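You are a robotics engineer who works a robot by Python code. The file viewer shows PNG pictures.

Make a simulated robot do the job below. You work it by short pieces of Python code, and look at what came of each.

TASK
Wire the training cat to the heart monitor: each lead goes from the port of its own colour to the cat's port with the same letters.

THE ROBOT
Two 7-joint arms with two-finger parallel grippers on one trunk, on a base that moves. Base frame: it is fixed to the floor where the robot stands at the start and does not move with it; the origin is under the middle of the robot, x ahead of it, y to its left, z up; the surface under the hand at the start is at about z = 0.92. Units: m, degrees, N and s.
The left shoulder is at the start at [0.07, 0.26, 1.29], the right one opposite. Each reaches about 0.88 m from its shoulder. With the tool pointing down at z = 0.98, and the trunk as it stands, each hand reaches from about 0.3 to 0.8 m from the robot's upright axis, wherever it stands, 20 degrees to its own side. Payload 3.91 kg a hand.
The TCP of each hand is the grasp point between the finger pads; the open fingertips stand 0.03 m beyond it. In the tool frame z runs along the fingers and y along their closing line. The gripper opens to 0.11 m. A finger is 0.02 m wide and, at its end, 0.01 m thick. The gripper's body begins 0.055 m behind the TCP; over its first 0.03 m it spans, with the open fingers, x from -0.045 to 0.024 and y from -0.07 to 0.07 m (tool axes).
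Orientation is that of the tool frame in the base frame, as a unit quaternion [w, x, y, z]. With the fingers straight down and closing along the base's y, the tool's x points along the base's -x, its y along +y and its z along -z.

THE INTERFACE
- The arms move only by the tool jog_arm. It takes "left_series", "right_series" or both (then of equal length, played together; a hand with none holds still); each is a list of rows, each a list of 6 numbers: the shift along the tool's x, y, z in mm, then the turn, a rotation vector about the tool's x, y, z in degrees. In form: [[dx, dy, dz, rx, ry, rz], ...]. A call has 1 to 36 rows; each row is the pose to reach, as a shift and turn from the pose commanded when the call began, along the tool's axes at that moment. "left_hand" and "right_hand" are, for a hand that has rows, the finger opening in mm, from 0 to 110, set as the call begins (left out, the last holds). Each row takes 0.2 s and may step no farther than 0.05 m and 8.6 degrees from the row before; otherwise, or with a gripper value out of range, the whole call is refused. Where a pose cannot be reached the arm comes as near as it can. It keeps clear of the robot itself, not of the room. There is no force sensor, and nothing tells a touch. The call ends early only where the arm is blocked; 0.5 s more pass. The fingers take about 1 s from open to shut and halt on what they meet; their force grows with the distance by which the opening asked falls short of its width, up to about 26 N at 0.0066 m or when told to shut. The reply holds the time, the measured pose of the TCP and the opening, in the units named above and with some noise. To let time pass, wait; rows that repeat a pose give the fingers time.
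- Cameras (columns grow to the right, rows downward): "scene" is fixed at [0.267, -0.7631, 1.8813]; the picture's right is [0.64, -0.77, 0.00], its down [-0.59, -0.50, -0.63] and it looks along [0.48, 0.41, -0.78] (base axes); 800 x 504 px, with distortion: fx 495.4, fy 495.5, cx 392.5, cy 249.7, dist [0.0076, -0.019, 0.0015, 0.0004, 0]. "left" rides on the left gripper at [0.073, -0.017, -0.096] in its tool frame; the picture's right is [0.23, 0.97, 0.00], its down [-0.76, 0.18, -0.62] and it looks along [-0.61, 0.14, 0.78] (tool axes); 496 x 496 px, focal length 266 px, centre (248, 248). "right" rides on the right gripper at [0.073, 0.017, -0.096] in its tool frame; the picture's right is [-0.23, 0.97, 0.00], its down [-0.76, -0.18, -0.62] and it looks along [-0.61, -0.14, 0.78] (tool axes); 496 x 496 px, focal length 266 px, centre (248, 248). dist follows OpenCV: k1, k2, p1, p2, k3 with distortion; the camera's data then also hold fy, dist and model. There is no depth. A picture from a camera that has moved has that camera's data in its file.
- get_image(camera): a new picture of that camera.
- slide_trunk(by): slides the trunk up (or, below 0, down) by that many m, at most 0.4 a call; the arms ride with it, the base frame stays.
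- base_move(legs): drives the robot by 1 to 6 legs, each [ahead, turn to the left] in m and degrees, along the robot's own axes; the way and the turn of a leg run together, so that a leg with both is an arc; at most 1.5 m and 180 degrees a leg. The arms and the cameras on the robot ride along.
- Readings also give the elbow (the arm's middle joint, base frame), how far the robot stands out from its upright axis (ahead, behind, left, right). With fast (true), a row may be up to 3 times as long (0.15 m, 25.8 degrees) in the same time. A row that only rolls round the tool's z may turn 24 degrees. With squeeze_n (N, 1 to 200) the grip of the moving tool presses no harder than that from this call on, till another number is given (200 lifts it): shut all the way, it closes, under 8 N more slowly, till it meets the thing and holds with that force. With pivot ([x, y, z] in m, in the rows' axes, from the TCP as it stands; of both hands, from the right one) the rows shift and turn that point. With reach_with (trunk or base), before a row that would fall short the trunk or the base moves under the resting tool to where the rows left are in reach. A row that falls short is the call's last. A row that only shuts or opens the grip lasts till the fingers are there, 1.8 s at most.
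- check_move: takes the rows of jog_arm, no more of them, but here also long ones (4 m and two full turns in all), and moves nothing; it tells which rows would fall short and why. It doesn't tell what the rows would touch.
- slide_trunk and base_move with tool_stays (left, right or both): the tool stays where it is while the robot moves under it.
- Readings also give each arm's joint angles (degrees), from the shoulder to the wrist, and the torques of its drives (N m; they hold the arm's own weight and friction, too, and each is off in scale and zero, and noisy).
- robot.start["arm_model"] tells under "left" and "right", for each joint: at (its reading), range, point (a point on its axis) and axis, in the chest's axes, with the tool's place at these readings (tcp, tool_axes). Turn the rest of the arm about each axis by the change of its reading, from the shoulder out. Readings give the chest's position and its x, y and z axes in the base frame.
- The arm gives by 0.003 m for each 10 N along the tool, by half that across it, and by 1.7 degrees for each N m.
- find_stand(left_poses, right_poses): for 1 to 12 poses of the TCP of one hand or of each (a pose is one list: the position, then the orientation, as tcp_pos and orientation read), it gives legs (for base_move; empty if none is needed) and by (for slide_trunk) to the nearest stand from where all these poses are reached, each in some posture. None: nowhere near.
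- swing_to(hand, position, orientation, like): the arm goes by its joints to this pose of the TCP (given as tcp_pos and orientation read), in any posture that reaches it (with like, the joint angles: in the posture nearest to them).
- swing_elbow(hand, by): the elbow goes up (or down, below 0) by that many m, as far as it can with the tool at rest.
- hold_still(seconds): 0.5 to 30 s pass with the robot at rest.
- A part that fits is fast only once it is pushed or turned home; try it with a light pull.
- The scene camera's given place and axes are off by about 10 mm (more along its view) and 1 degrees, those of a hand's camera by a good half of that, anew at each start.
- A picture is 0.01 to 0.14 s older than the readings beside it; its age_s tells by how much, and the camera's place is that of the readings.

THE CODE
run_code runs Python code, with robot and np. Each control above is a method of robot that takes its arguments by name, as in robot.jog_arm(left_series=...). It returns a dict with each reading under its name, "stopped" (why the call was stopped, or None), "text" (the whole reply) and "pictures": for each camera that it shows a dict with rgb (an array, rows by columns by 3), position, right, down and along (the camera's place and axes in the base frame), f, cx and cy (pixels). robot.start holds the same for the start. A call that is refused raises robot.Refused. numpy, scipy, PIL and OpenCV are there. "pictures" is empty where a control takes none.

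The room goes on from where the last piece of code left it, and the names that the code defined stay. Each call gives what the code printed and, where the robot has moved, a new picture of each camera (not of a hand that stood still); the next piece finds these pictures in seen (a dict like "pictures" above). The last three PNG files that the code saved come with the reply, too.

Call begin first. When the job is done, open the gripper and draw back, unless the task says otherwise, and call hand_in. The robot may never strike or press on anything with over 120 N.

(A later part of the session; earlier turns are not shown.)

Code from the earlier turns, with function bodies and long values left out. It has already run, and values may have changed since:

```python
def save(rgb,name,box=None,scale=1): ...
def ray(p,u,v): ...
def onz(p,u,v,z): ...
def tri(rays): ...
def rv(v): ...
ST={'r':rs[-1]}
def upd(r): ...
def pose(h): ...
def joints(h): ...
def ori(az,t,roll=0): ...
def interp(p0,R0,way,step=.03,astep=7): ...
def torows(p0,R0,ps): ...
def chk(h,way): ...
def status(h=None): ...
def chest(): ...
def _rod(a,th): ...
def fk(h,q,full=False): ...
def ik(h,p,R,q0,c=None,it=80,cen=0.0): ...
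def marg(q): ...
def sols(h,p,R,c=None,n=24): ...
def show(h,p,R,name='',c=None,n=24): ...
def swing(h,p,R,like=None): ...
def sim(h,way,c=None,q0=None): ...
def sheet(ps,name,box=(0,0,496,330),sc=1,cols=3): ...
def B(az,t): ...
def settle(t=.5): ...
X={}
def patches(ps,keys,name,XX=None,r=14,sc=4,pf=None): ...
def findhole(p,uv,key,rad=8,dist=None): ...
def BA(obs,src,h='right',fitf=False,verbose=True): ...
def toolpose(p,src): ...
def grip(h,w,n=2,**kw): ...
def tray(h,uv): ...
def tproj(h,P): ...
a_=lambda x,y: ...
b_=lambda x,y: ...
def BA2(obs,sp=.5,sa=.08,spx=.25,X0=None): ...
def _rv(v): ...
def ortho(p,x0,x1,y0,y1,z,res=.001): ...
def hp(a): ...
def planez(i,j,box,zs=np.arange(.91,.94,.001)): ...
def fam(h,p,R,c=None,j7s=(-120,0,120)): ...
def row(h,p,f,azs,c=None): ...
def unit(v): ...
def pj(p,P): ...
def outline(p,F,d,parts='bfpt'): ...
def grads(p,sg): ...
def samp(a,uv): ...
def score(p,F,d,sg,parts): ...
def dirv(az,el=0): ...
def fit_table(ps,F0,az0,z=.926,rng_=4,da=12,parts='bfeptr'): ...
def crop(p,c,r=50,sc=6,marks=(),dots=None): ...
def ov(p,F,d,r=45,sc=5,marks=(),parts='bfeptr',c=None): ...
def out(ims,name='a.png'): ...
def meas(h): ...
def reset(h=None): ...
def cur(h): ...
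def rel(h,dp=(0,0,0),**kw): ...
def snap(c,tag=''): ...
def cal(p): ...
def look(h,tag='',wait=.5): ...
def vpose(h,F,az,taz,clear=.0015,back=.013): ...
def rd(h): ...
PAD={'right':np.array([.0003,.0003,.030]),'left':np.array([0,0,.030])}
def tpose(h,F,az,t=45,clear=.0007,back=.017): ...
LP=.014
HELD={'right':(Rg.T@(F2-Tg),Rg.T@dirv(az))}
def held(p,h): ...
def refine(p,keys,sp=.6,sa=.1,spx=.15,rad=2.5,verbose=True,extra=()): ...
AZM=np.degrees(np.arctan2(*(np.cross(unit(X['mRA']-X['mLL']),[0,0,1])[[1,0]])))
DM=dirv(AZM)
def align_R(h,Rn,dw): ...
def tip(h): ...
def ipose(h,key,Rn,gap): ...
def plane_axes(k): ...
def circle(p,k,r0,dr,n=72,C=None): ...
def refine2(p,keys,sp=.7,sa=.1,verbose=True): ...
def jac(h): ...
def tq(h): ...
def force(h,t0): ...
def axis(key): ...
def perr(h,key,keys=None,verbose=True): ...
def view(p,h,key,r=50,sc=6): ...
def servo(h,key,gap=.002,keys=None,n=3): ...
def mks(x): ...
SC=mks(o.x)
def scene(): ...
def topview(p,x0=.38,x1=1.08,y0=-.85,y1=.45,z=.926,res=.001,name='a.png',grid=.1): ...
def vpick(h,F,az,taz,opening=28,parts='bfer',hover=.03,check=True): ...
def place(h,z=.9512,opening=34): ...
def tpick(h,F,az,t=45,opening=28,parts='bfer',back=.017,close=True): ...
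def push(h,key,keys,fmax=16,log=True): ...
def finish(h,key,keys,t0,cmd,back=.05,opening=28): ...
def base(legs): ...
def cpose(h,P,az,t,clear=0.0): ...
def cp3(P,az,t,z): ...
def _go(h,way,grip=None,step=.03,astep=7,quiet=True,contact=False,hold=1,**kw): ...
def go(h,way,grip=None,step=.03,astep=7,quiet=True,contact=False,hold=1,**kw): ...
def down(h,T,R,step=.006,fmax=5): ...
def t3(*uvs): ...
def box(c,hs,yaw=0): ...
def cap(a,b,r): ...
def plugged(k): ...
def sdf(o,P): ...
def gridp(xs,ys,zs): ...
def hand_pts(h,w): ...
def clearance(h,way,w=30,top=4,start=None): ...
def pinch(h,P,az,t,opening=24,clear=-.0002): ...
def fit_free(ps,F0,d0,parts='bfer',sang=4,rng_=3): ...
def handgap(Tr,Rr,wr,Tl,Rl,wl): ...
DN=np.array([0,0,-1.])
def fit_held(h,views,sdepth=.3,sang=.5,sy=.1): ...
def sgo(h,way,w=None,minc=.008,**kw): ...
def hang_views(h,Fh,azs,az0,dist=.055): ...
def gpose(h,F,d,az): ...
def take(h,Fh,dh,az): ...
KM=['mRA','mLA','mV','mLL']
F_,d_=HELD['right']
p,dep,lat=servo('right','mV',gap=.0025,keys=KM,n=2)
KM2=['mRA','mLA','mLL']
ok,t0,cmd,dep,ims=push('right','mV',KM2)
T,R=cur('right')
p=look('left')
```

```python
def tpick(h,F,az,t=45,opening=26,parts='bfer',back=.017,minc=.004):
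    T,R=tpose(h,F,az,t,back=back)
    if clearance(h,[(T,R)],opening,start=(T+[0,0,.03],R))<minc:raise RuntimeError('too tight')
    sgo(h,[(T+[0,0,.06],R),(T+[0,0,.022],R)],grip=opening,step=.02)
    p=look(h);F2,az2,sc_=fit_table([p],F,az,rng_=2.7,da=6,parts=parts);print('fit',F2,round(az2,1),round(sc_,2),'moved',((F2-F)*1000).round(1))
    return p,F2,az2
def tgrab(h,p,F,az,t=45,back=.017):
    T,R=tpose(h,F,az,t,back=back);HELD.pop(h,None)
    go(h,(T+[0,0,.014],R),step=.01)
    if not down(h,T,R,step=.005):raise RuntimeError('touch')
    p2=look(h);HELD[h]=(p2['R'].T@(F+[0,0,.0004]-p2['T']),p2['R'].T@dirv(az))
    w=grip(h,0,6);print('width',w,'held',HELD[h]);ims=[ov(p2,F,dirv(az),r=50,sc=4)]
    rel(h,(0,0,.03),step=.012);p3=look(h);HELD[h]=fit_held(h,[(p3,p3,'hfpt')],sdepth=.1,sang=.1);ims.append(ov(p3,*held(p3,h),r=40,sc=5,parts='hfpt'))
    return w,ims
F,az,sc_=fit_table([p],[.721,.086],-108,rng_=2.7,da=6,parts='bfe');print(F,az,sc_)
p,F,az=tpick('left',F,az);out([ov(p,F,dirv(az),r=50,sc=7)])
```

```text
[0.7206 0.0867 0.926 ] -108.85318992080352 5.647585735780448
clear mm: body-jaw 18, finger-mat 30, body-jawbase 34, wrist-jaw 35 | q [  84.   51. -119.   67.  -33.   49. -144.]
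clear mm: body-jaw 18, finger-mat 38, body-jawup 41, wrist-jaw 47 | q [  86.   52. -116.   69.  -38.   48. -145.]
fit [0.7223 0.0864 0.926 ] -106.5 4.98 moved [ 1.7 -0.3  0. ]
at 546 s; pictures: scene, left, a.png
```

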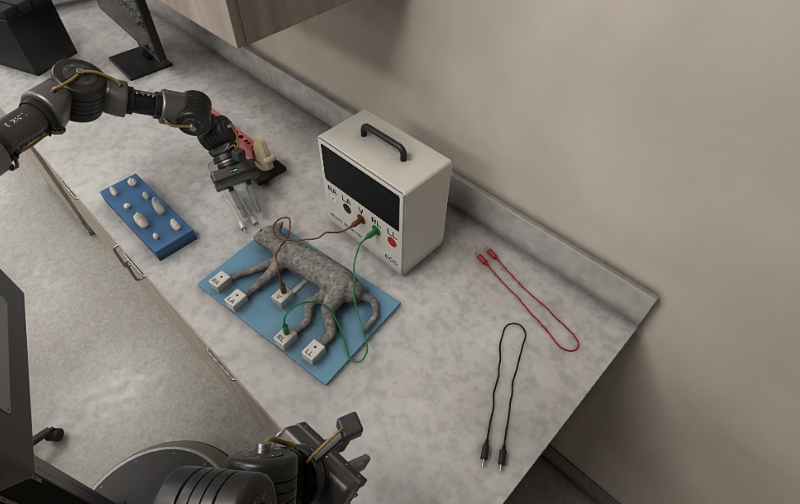

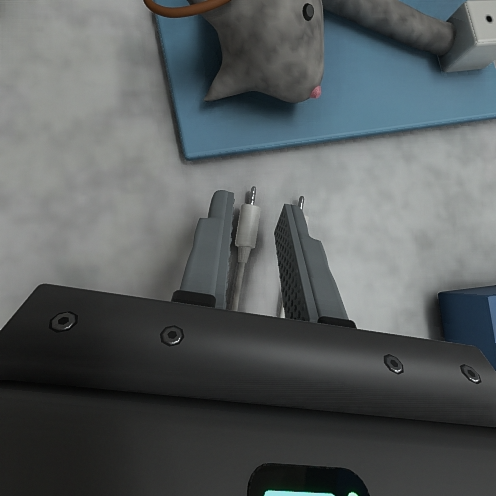

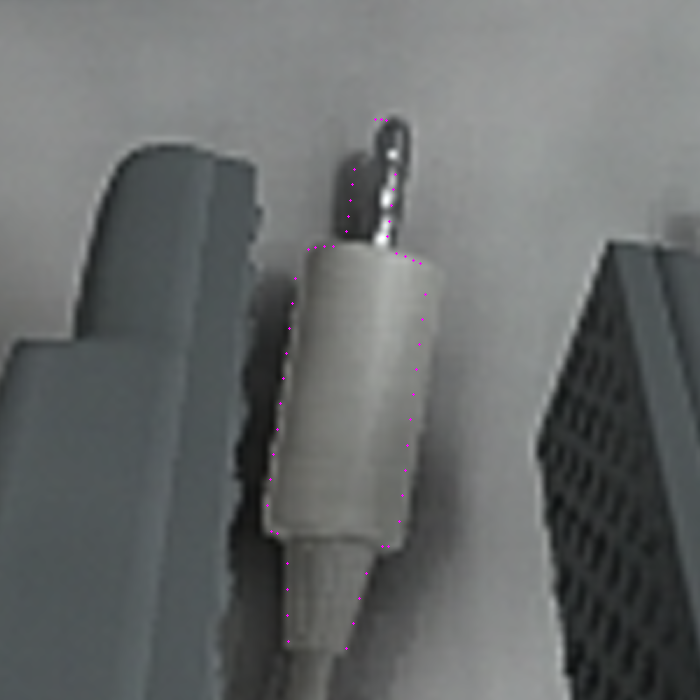

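```python
c=np.round(pj(p,F-dirv(az)*.008)[0]);tp_=onz(p,c[0]-50+395/7,c[1]-50+118/7,.926);rr=onz(p,c[0]-50+316/7,c[1]-50+650/7,.926)
d_=unit(tp_-rr);az=np.degrees(np.arctan2(d_[1],d_[0]));F=tp_-d_*LP;print(F,az,np.linalg.norm(tp_-rr))
w,ims=tgrab('left',p,F,az);out(ims)
```

```text
[0.7212 0.0863 0.926 ] -108.06689427321201 0.05005934432563409
width 0.0114 held (array([ 0.0066, -0.0004,  0.0381]), array([ 0.7065, -0.0019,  0.7077]))
held fit [-0.07 -0.1   0.01 -0.02]
at 552 s; pictures: scene, left, a.png
```

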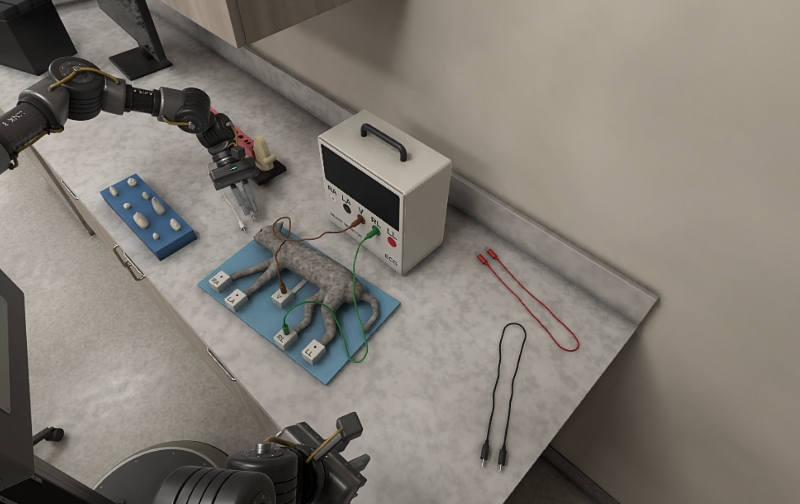

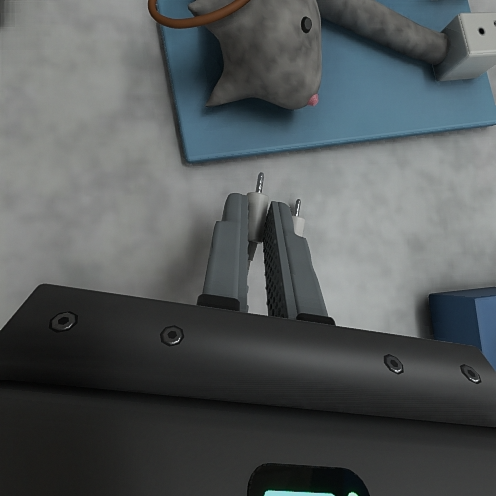

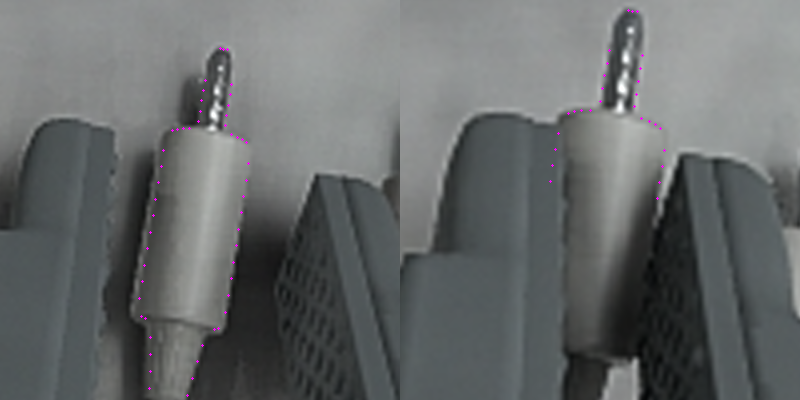

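```python
T,R=ipose('left','mRA',B(AZM,45),.006)
p_,R_=cur('left')
wl=[(p_+[0,0,.06],R_),([.74,.07,1.08],B(-70,45)),([.755,0,1.09],B(-30,45)),(T-DM*.04+[0,0,.03],R),(T-DM*.015,R)]
print(sim('left',wl+[(T+DM*.02,R)]));clearance('left',wl+[(T+DM*.02,R)],12,top=6)
sgo('left',wl,step=.02,quiet=False)
KM=['mRA','mLA','mV','mRL','mLL']
p,dep,lat=perr('left','mRA',KM);ims=[view(p,'left','mRA',r=45,sc=6)]
rel('left',-lat+DM*(-.008-dep),step=.008,contact=True)
p,dep,lat=perr('left','mRA',KM);ims.append(view(p,'left','mRA',r=33.75,sc=8));out(ims)
```

```text
(array([  94.,   21., -112.,   79.,  -59.,  -36.,  -17.]), 11, np.float64(0.0))
clear mm: finger-monitor 3, cam-monitor 22, body-jaw 22, body-jawup 41, body-body 51, wrist-jawup 52 | q [  95.   21. -113.   79.  -58.  -35.  -16.]
clear mm: body-jaw 22, finger-monitor 38, body-jawup 41, body-body 51 | q [  96.   21. -114.   87.  -63.  -38.   -7.]
left err mm [-0.1  0.3  1.5] deg [-0.04 -0.06  0.02] q [  94.5   22.4 -108.8   87.6  -66.9  -39.9   -8.8] w 0.0114
refine left [ 0.51 -0.62  0.26  0.02 -0.01 -0.02] {'mRA': 0.03, 'mLA': 0.05, 'mV': 0.02}
depth -20.32 lateral [-0.04 -0.49  1.21] tilt [0.   0.02 0.06]
refine left [ 0.2  -0.59 -0.23  0.02  0.    0.  ] {'mRA': 0.02, 'mLA': 0.05, 'mV': 0.04}
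depth -8.44 lateral [-0.01 -0.09 -0.43] tilt [0.   0.03 0.06]
at 559 s; pictures: scene, left, a.png
```

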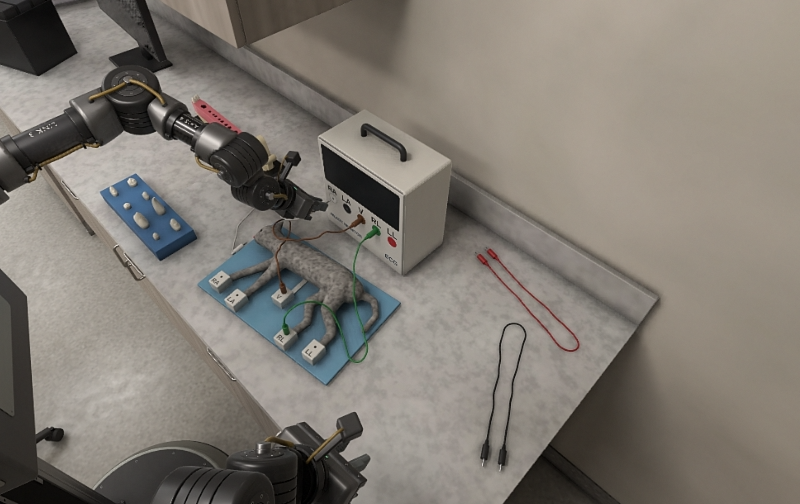

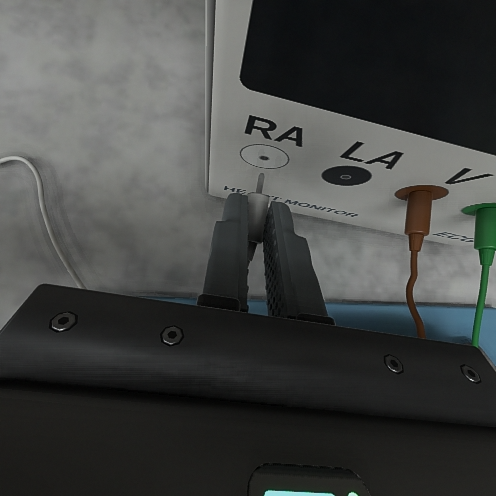

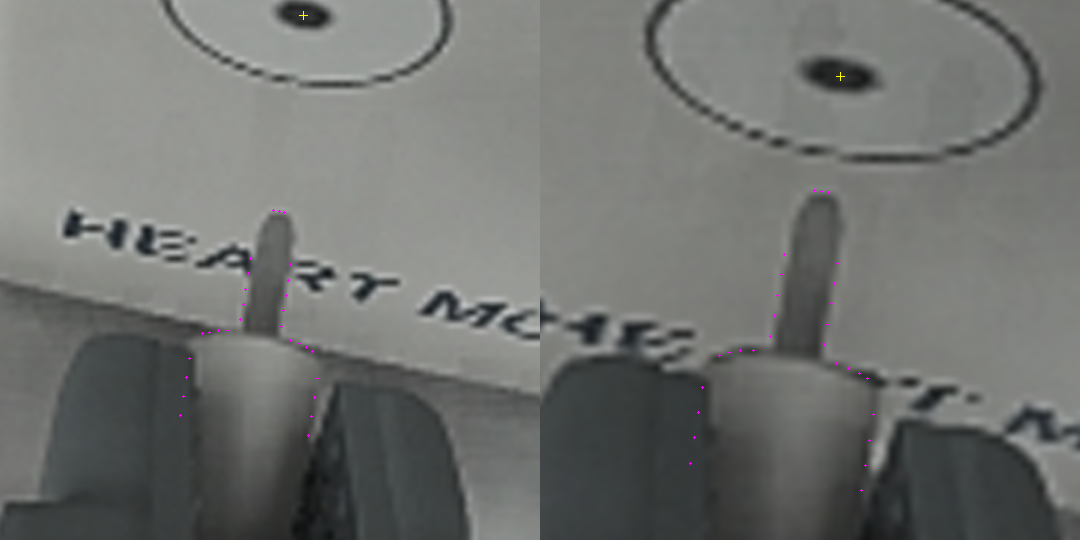

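```python
p,dep,lat=servo('left','mRA',gap=.0025,keys=KM,n=2)
KM2=['mRA','mLA','mV']
ok,t0,cmd,dep,ims=push('left','mRA',KM2)
print(ok,cmd,dep);out(ims[::2][:4]+ims[-1:],'b.png')
if ok:
    im=finish('left','mRA',KM2,t0,cmd,back=.05);out([im]);plugged('mRA')
```

```text
refine left [ 0.13 -0.66 -0.27  0.02  0.   -0.  ] {'mRA': 0.02, 'mLA': 0.04, 'mV': 0.03}
depth -8.46 lateral [-0.   -0.06 -0.35] tilt [0.   0.02 0.06]
refine left [ 0.4  -0.57 -0.26  0.02  0.    0.04] {'mRA': 0.01, 'mLA': 0.08, 'mV': 0.07}
depth -2.63 lateral [-0.02 -0.31 -0.62] tilt [0.   0.05 0.05]
refine left [ 0.23 -0.43 -0.35  0.03  0.    0.03] {'mRA': 0.01, 'mLA': 0.08, 'mV': 0.06}
depth -1.59 lateral [0.01 0.2  0.08] tilt [0.   0.04 0.06]
depth -1.62 lateral [0.01 0.16 0.11] tilt [0.   0.05 0.06]
cmd 1.4 force [-0.3 -0.2  0.1] depth 0.16 lateral [-0.02 -0.32 -0.37] tilt [0.   0.02 0.06]
cmd 4.4 force [ 0.8 -0.6  1.4] depth 3.18 lateral [ 0.01  0.18 -0.51] tilt [ 0.01  0.09 -0.03]
cmd 7.4 force [ 4.2 -1.3  0.8] depth 5.52 lateral [ 0.01  0.16 -0.49] tilt [ 0.01  0.12 -0.07]
cmd 10.4 force [ 2.5 -0.9  1.7] depth 8.10 lateral [ 0.01  0.15 -0.55] tilt [ 0.01  0.09 -0.09]
cmd 12.4 force [ 5.7 -1.5  1.3] depth 9.02 lateral [ 0.01  0.18 -0.49] tilt [ 0.01  0.12 -0.24]
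cmd 14.4 force [ 7.6 -1.4  3.5] depth 9.96 lateral [ 0.01  0.16 -0.5 ] tilt [ 0.    0.09 -0.55]
cmd 16.4 force [ 6.5 -1.4  3. ] depth 12.72 lateral [ 0.01  0.11 -0.51] tilt [ 0.    0.06 -0.46]
cmd 18.4 force [ 7.6 -1.8  3.2] depth 13.66 lateral [ 0.01  0.07 -0.54] tilt [-0.    0.02 -0.52]
cmd 20.4 force [10.5 -2.6  2.2] depth 14.70 lateral [ 0.01  0.08 -0.55] tilt [-0.    0.02 -0.55]
cmd 22.4 force [14.3 -2.2  3.1] depth 14.49 lateral [ 0.02  0.21 -0.36] tilt [ 0.    0.1  -0.83]
True 0.022376024326705466 0.01449369446075564
cmd 0.0122 force [-2.7  0.   1.2] depth 14.59 lateral [ 0.01  0.16 -0.4 ] tilt [0.01 0.18 0.16]
cmd 0.0143 force [-3.2  0.6  2.7] depth 14.63 lateral [ 0.01  0.14 -0.47] tilt [0.01 0.13 0.07]
left err mm [-0.  -0.2 -1.3] deg [ 0.03 -0.03  0.03] q [  97.3   23.1 -106.3   89.4  -71.4  -38.    -7.4] w 0.0279
refine left [ 0.2  -0.07  0.21 -0.   -0.01  0.  ] {'mRA': 0.01, 'mLA': 0.02, 'mV': 0.01}
at 581 s; pictures: scene, left, b.png, a.png
```

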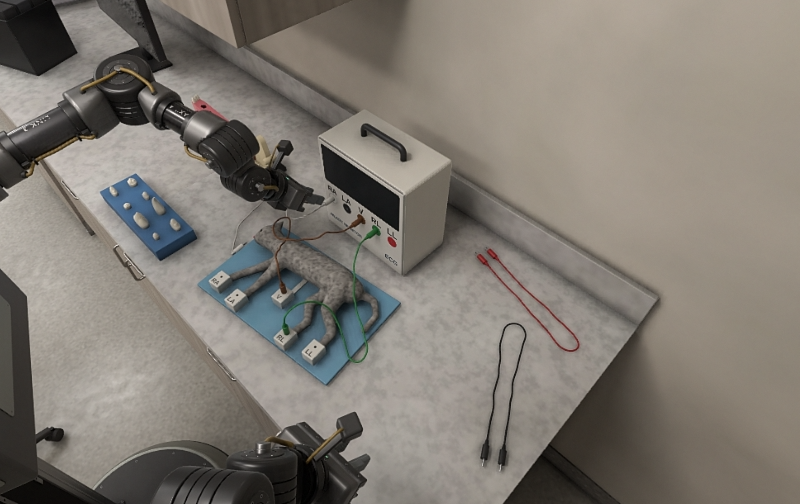

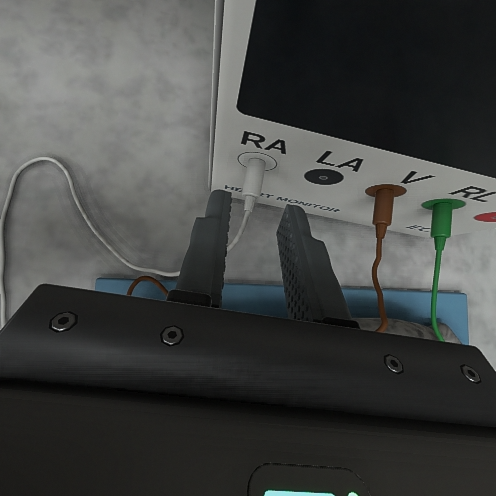

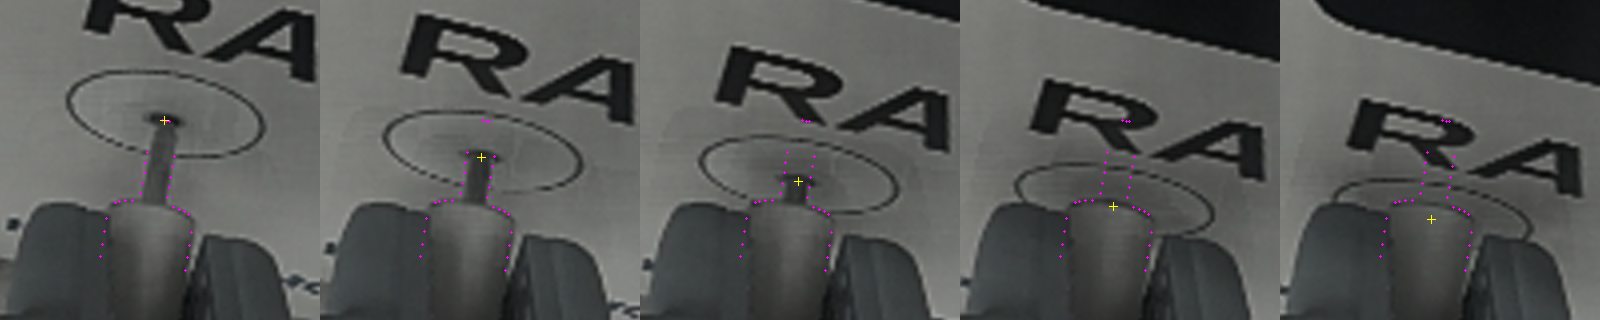

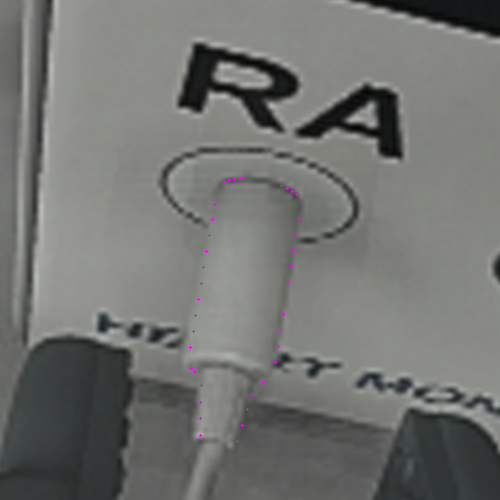

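```python
T,R=cur('left')
sgo('left',[(T+[-.03,0.01,.04],R),([.66,.06,1.10],B(-15,20)),([.63,.08,1.06],B(-20,5))],step=.025,grip=90)
p=look('left');topview(p,.54,.80,-.05,.22,res=.00035,name='a.png',grid=.02)
```

```text
clear mm: finger-monitor 45, finger-pmRA 53, finger-pmV 57, cam-monitor 69 | q [ 114.   42. -124.  116.  -66.    4.  -18.]
at 585 s; pictures: scene, left, a.png
```

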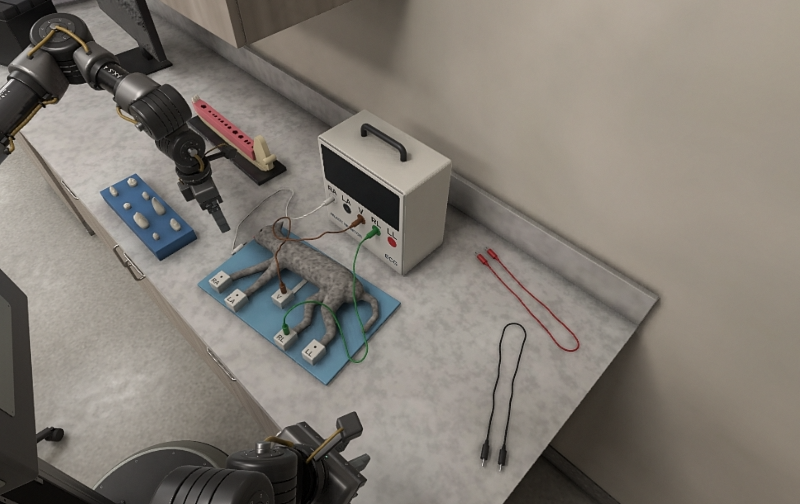

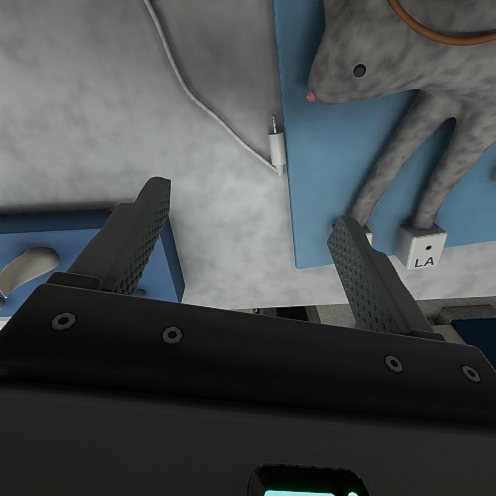

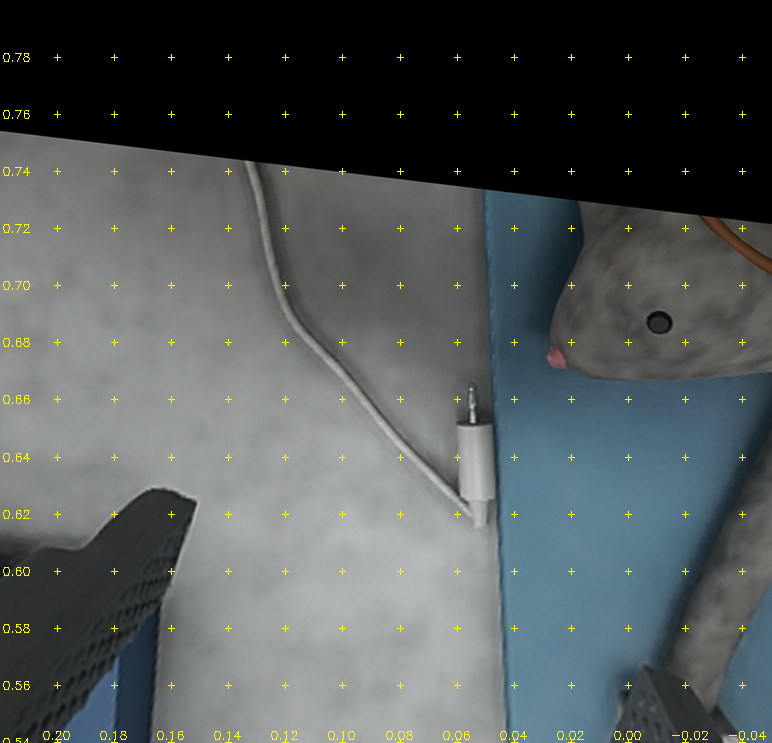

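```python
im,w=pinch('left',[.6615,.0975],43,0,opening=20)
assert w>.001
sgo('left',[cp3([.66,.095],43,0,.04),cp3([.65,.07],43,0,.13),cp3([.625,.02],42,0,.20)],step=.012,quiet=False);print(ST['r']['left_gripper_width'])
Pp=cur('left')[0]+cur('left')[1]@(PAD['left']+[-.0097,0,0]);Fh=np.array([*(Pp-dirv(42)*.029)[:2],Pp[2]-.072]);print(Fh)
T,R=gpose('right',Fh,DN,42)
wayr=[([.44,-.48,1.17],B(20,40)@rv([0,0,60])),([.46,-.38,1.16],B(30,45)@rv([0,0,120])),([.47,-.24,1.15],ori(42,45)),(T-dirv(42)*.11+[0,0,.03],R),(T-dirv(42)*.09,R)]
print(handgap(*wayr[-1],70,*cur('left'),2));sgo('right',wayr,grip=70,quiet=False);settle(2);pr=look('right')
out([im,ov(pr,Fh,DN,r=55,sc=4)]);print(np.round(pj(pr,Fh-DN*.008)[0]));save(scene()['rgb'],'b.png',(170,160,330,300),4)
```

```text
clear mm: body-head 23, finger-mat 31, body-tray 44, finger-head 46 | q [  97.   42. -122.   97.  -62.    2.   29.]
pinch width 0.0025
clear mm: body-head 32, finger-mat 38, body-ear 54, body-tray 54 | q [ 124.   32. -124.  107.  -67.   23.   46.]
left err mm [-1.1 -0.4  0.1] deg [ 0.17 -0.04  0.3 ] q [ 121.7   32.7 -119.2  106.8  -72.1   22.    45.2] w 0.0025
0.0025
[0.6029 0.0004 1.0481]
[(124, 'body', 'body'), (126, 'finger', 'finger'), (147, 'body', 'finger')]
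clear mm: finger-pcV 86, finger-flegs 87, finger-cLA 94, finger-cRA 95 | q [  93.    5. -101.  114.  -43.  -30.  124.]
right err mm [-1.4  0.1  1.4] deg [-0.23  0.08 -0.25] q [  97.6    3.7 -105.5  114.2  -38.8  -29.6  126.4] w 0.0696
[264. 227.]
at 609 s; pictures: scene, right, left, a.png, b.png
```

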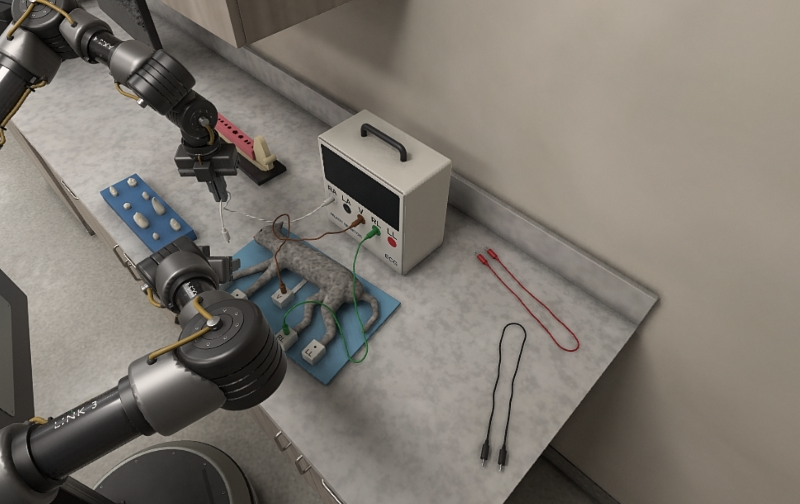

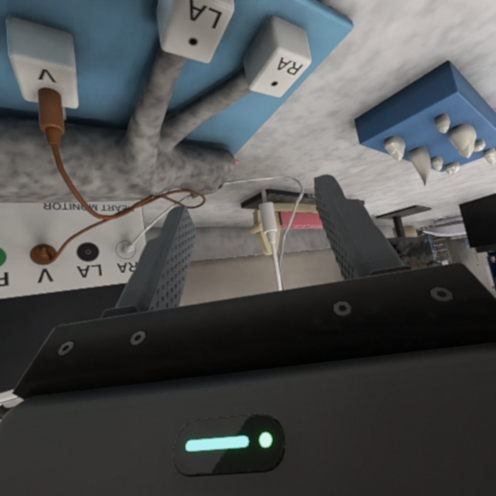

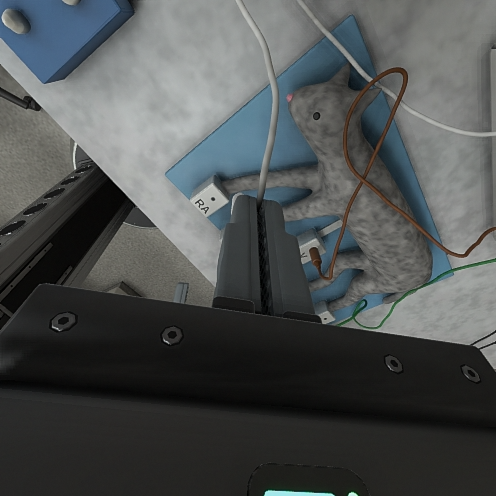

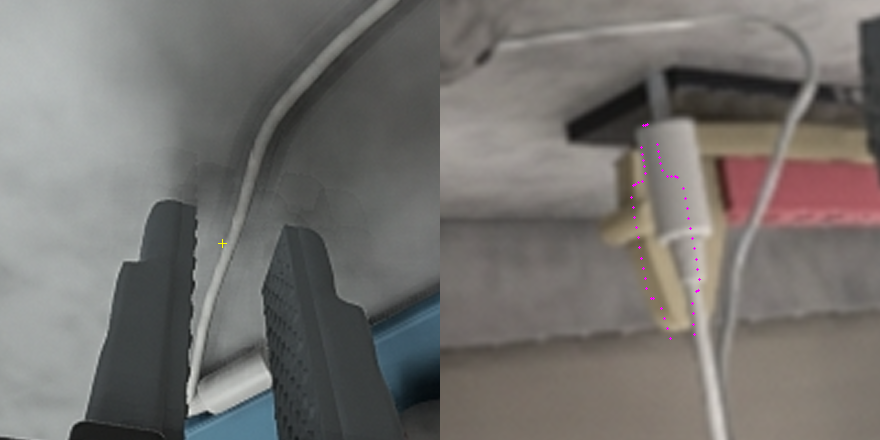

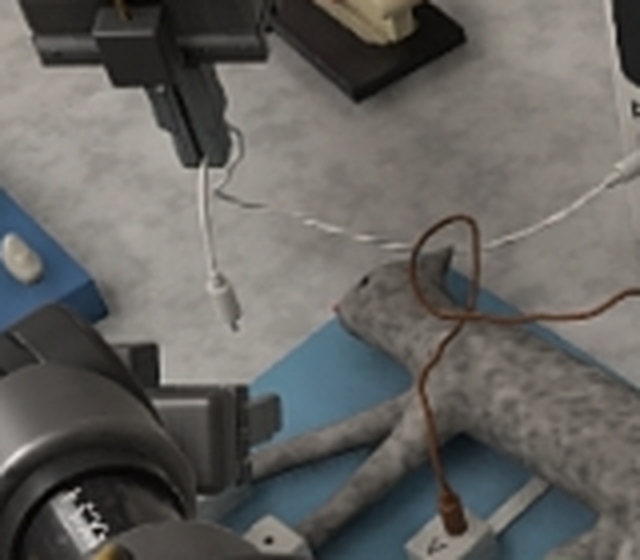

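```python
Fh,e=tri([ray(pr,264-55+(664-440)/4,227-55+122/4),ray(SC,170+231/4-.5,160+316/4-.5)]);print(Fh,e)
ps=hang_views('right',Fh,(22,62),42)
Fh,dh=fit_free(ps,Fh,DN,sang=2,rng_=4.5);print(Fh,dh)
out([ov(q,Fh,dh,r=50,sc=5) for q in ps])
T,R=gpose('right',Fh,dh,38);print(handgap(T,R,34,*cur('left'),2))
```

```text
[0.6002 0.0035 1.0342] [0.0002732278917898515, 0.0002732278917898833]
[(87, 'body', 'body'), (101, 'finger', 'finger'), (106, 'body', 'finger')]
clear mm: finger-flegs 73, finger-cRA 80, finger-cLA 80, finger-pcV 85 | q [  93.  -12. -100.  106.  -64.  -43.  158.]
[(85, 'body', 'body'), (98, 'finger', 'finger'), (103, 'body', 'finger')]
clear mm: finger-flegs 73, finger-pcV 77, finger-cRA 80, finger-cLA 80 | q [  89.    5. -100.   96.  -35.   -6.   93.]
[0.5984 0.0024 1.0368] [ 0.0038 -0.0023 -1.    ]
[(58, 'body', 'finger'), (60, 'body', 'body'), (63, 'finger', 'finger')]
at 615 s; pictures: scene, right, a.png
```

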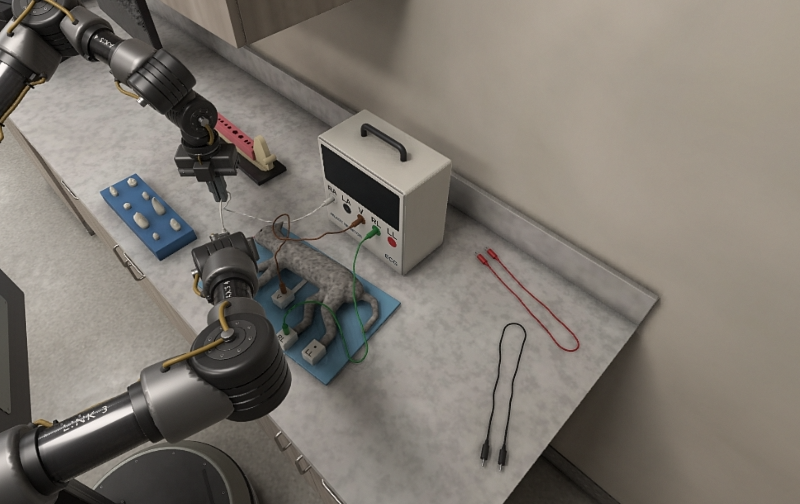

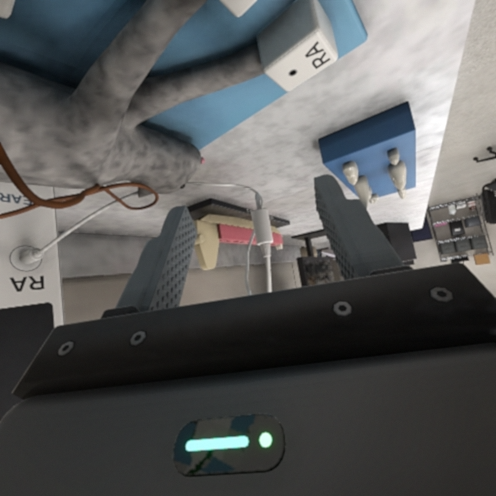

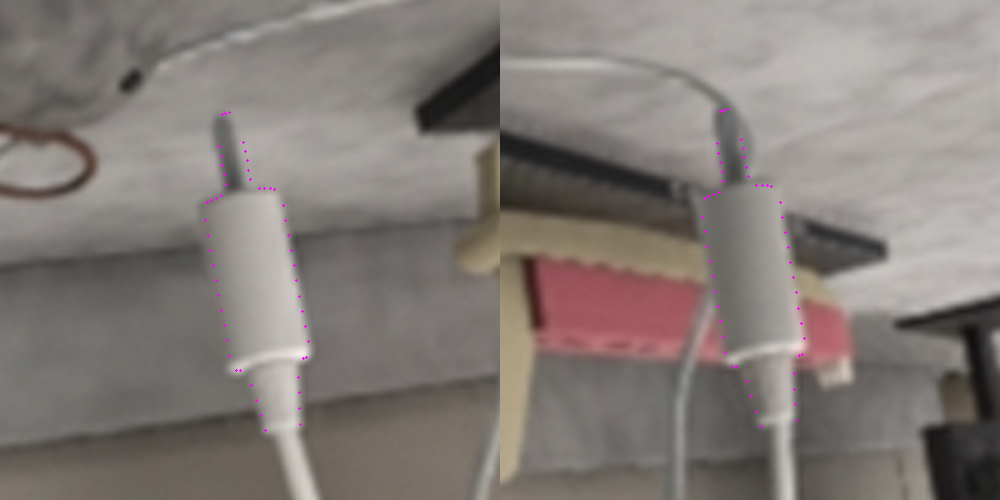

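```python
w,ims=take('right',Fh,dh,38)
assert .010<w<.013
grip('left',30,4);Tl,Rl=cur('left')
sgo('left',[(Tl+[0,0,.04],Rl),(Tl+[0,.08,.04],B(0,3))],step=.015)
T,R=ipose('right','cRA',ori(38,45),.035)
sgo('right',[(T+[0,0,.02],R),(T,R)],step=.015)
wl=[([.62,.15,1.16],B(-60,22)),([.58,.15,1.10],B(-88,50)),([.55,.135,1.045],B(-88,68))]
print([handgap(*cur('right'),12,*w_,90)[0] for w_ in wl]);sgo('left',wl,grip=90,step=.02)
KR=['cRA','cLA','mLA','mRA','mV']
pr=refine2(look('right'),KR);pl=refine2(look('left',wait=0),['cRA','cLA','cLL'])
HELD['right']=fit_held('right',[(pr,pr,'hfpt'),(pr,pl,'hfptr')],sdepth=1.5,sang=1.5);print(HELD)
out(ims[1:]+[ov(pr,*held(pr,'right'),r=40,sc=5),ov(pl,*held(pr,'right'),r=33.3,sc=6.007)[:400,:400]])
```

```text
clear mm: finger-flegs 74, finger-body 77, finger-pcV 80, finger-cRA 81 | q [ 87.  -7. -98.  94. -45. -30. 119.]
width 0.0116
held fit [ 1.14  0.22  0.18 -0.2 ]
(array([0.0087, 0.0003, 0.038 ]), array([ 0.7113, -0.    ,  0.7029]))
clear mm: wrist-upper 57, arm-upper 64, arm-uphandle 71, wrist-uphandle 84 | q [ 134.   42. -129.  114.  -70.   22.   -2.]
clear mm: finger-flegs 47, finger-cRA 54, finger-cLA 63, finger-mat 88 | q [  85.   -3. -101.  105.  -44.  -38.  123.]
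[(129, 'body', 'finger'), (103, 'body', 'finger'), (101, 'body', 'finger')]
clear mm: body-tray 59, wrist-tray 73, arm-uphandle 74, finger-tray 74 | q [  78.   87. -117.  121.   -3.   25. -125.]
refine right [ 0.18  0.23 -0.19  0.05 -0.04 -0.02] {'cRA': 0.02, 'cLA': 0.02, 'mLA': 0.01, 'mRA': 0.06, 'mV': 0.03}
refine left [ 0.06  0.63 -0.02 -0.08 -0.01  0.13] {'cRA': 0.04, 'cLL': 0.04}
held fit [-0.04  0.12  1.53 -0.03]
{'right': (array([0.0076, 0.0002, 0.0391]), array([ 0.7117, -0.    ,  0.7025]))}
at 635 s; pictures: scene, right, left, a.png
```

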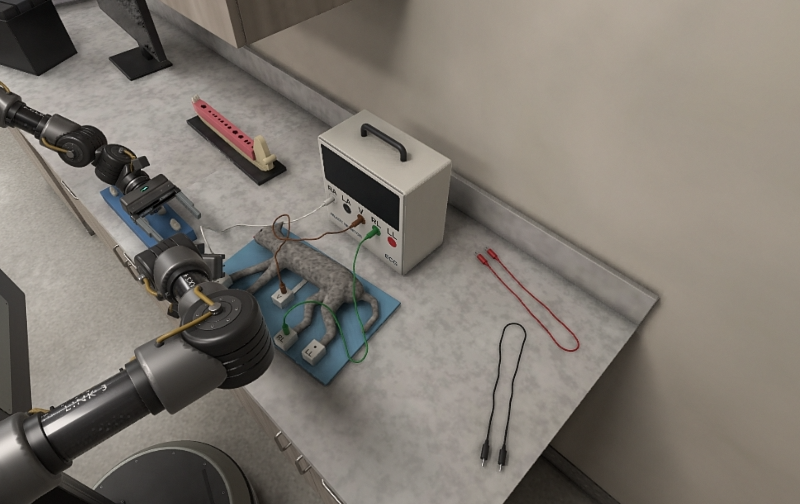

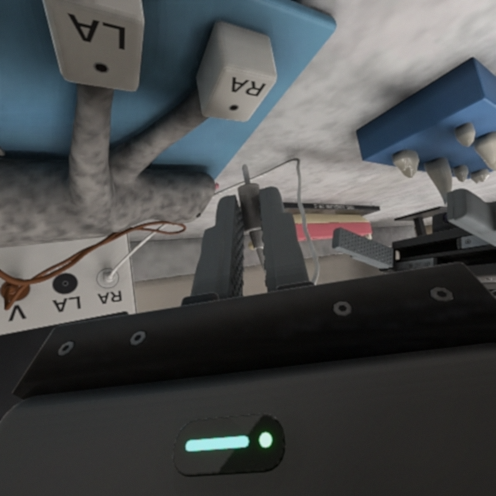

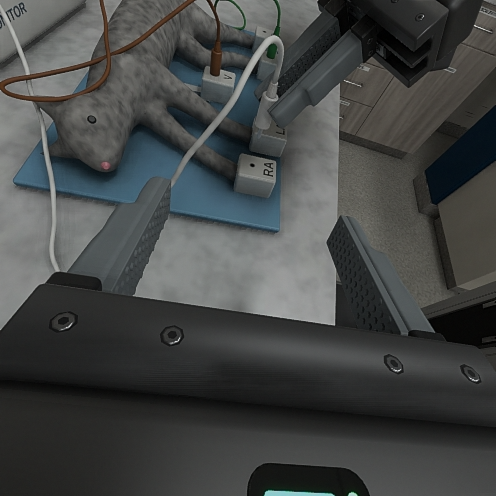

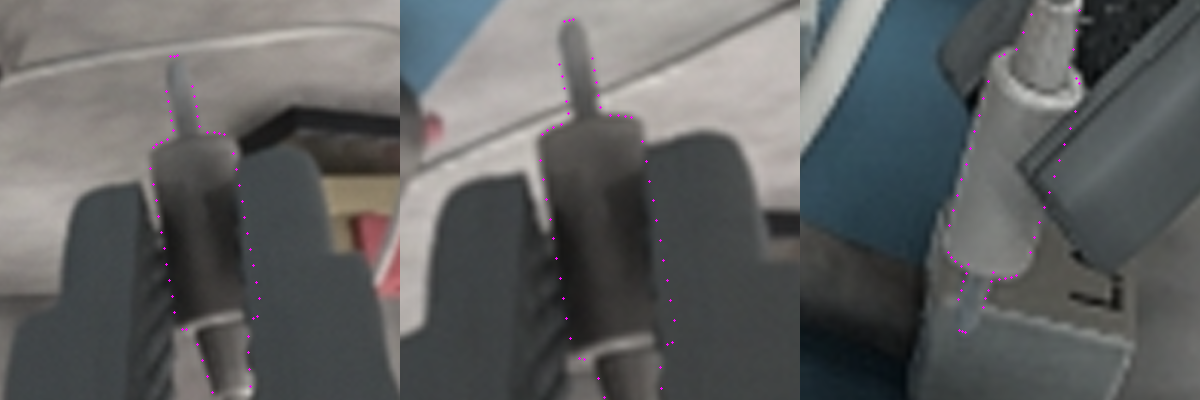

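```python
T,R=ipose('right','cRA',ori(38,45),.012);T2,_=ipose('right','cRA',ori(38,45),-.014);clearance('right',[(T,R),(T2,R)],12,top=5)
go('right',(T,R),step=.01,quiet=False)
p,dep,lat=perr('right','cRA',KR);rel('right',-lat+np.array([0,0,dep+.004]),step=.006,contact=True)
p,dep,lat=perr('right','cRA',KR);pl=refine2(look('left',wait=0),['cRA','cLA','cLL'])
def axdots(p,key): return [(pj(p,X[key]-axis(key)*s_)[0],(0,255,255)) for s_ in(.004,.010,.016)]+[(pj(p,X[key])[0],(255,255,0))]
out([view(p,'right','cRA',r=40,sc=7.5),ov(pl,*held(p,'right'),r=25,sc=12,marks=axdots(pl,'cRA'),c=np.round(pj(pl,X['cRA']+[0,0,.014])[0]))])
```

```text
clear mm: finger-flegs 4, finger-cRA 5, finger-cLA 27, finger-mat 39, body-cLA 54 | q [  79.   -3. -104.  102.  -37.  -41.  114.]
right err mm [-0.1  1.  -0.7] deg [-0.13  0.11 -0.29] q [  85.9   -4.6 -106.8  104.1  -37.9  -38.5  122.7] w 0.0116
refine right [ 0.42 -0.1  -0.38  0.07 -0.05 -0.06] {'cRA': 0.04, 'cLA': 0.02, 'mLA': 0.03, 'mRA': 0.08, 'mV': 0.05}
depth -11.24 lateral [0.48 0.54 0.  ] tilt [-0.04 -0.02  0.  ]
refine right [ 0.23 -0.1   0.09  0.02 -0.02 -0.06] {'cRA': 0.03, 'cLA': 0.02, 'mLA': 0.22, 'mRA': 0.09, 'mV': 0.07}
depth -4.80 lateral [-0.23  0.16  0.  ] tilt [-0.06 -0.08  0.  ]
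refine left [ 0.25  0.22  0.04 -0.03  0.    0.05] {'cRA': 0.18, 'cLA': 0.56, 'cLL': 0.03}
at 638 s; pictures: scene, right, a.png
```

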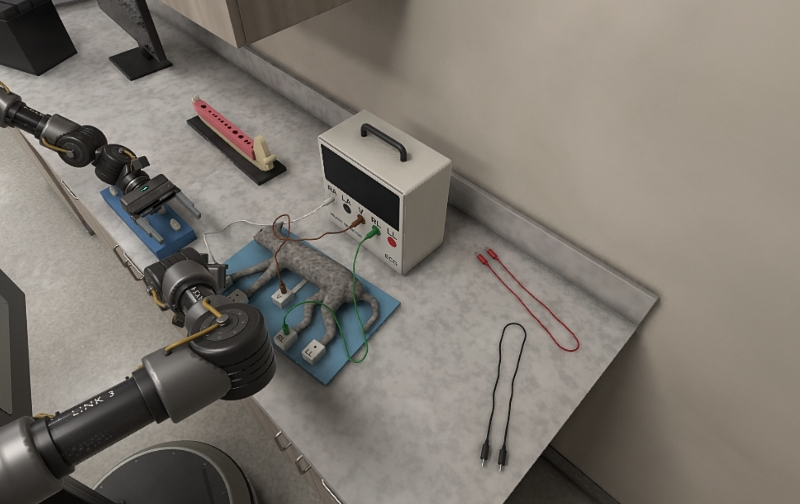

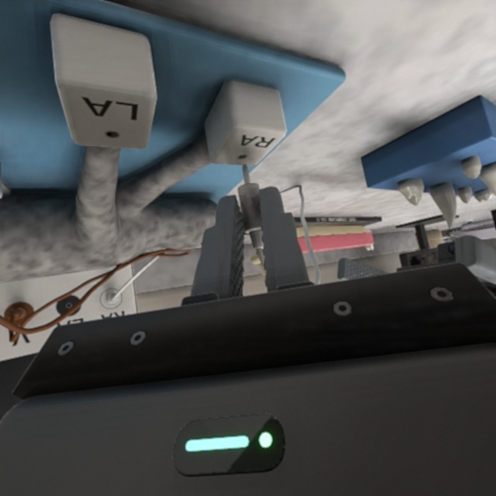

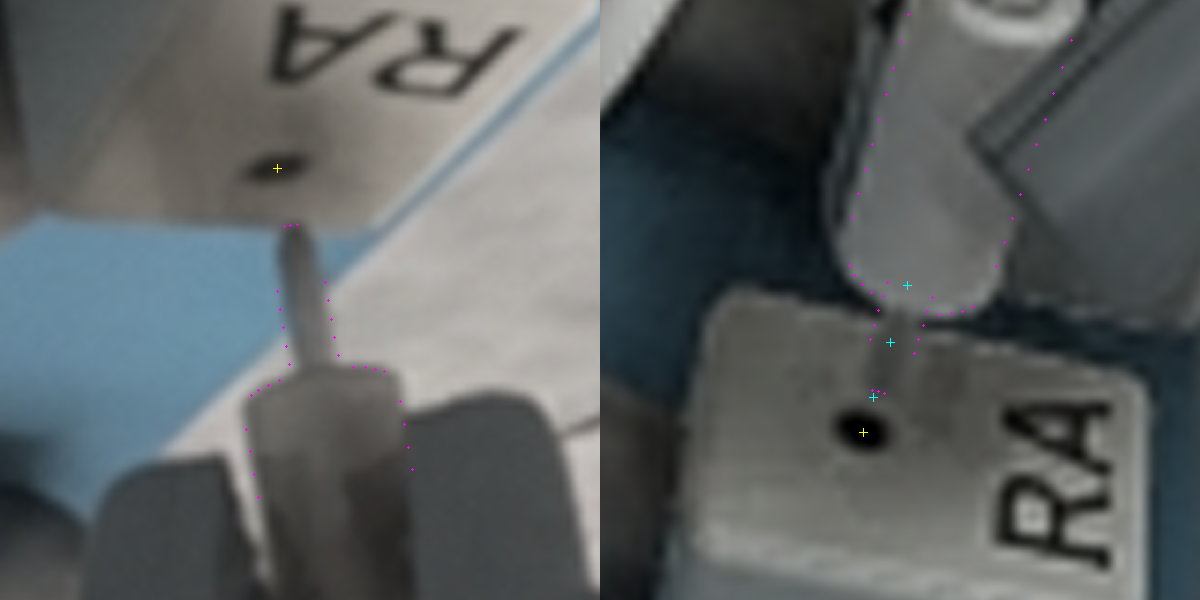

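```python
KR2=['cLA','mLA','mRA','mV']
ok,t0,cmd,dep,ims=push('right','cRA',KR2)
print(ok,cmd,dep);out(ims[::2][:4]+ims[-1:],'b.png')
if ok:
    im=finish('right','cRA',KR2,t0,cmd,back=.06)
    pl=refine2(look('left',wait=0),['cLL','cLA']);out([im,ov(pl,X['cRA'],DN,r=31.25,sc=8,parts='bfer')]);plugged('cRA')
```

```text
depth -4.99 lateral [-0.53  0.21  0.  ] tilt [-0.1  -0.06  0.  ]
cmd -2.0 force [-0.2 -0.1 -0. ] depth -1.33 lateral [-0.79 -0.3   0.  ] tilt [-0.11 -0.08  0.  ]
cmd 1.0 force [ 0.2  0.7 -0.6] depth 1.55 lateral [-0.69 -0.17  0.  ] tilt [-0.07 -0.1   0.  ]
cmd 4.0 force [-1.1  0.1 -2.6] depth 3.64 lateral [-0.24 -0.17  0.  ] tilt [0.18 0.02 0.  ]
cmd 7.0 force [-2.2 -1.3 -2.6] depth 6.56 lateral [ 0.   -0.13  0.  ] tilt [0.18 0.01 0.  ]
cmd 10.0 force [-3.1 -1.7 -4.4] depth 8.32 lateral [-0.37 -0.16  0.  ] tilt [0.32 0.04 0.  ]
cmd 12.0 force [-3.2 -1.5 -6.2] depth 8.99 lateral [-0.4  -0.15  0.  ] tilt [0.48 0.18 0.  ]
cmd 14.0 force [-2.7 -1.1 -8.5] depth 9.83 lateral [ 0.07 -0.01  0.  ] tilt [0.6  0.29 0.  ]
cmd 16.0 force [ 0.3  1.4 -9.3] depth 13.49 lateral [ 0.04 -0.11  0.  ] tilt [0.42 0.03 0.  ]
cmd 18.0 force [ -2.   -0.2 -10.5] depth 14.16 lateral [-0.07  0.03  0.  ] tilt [0.59 0.24 0.  ]
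cmd 20.0 force [ -2.1  -0.1 -13.4] depth 14.04 lateral [-0.17  0.03  0.  ] tilt [0.72 0.34 0.01]
True 0.02000629618689008 0.01404118075866645
cmd 0.0122 force [-2.2 -1.2  5.7] depth 13.62 lateral [-1.18 -0.14  0.  ] tilt [-0.06 -0.15  0.  ]
cmd 0.0143 force [-0.8 -0.5  1.8] depth 14.21 lateral [-0.31 -0.05  0.  ] tilt [-0.04 -0.1   0.  ]
right err mm [ 0.6 -1.1  1. ] deg [ 0.   -0.08  0.06] q [  87.8   -0.1 -106.3  114.2  -41.1  -42.1  127.4] w 0.0277
refine right [ 0.13  0.29  0.21 -0.01 -0.01 -0.03] {'cLA': 0.01, 'mLA': 0.14, 'mRA': 0.03, 'mV': 0.11}
refine left [ 2.    0.07 -0.3  -0.01 -0.03 -0.19] {'cLL': 0.11, 'cLA': 0.12}
at 657 s; pictures: scene, right, b.png, a.png
```

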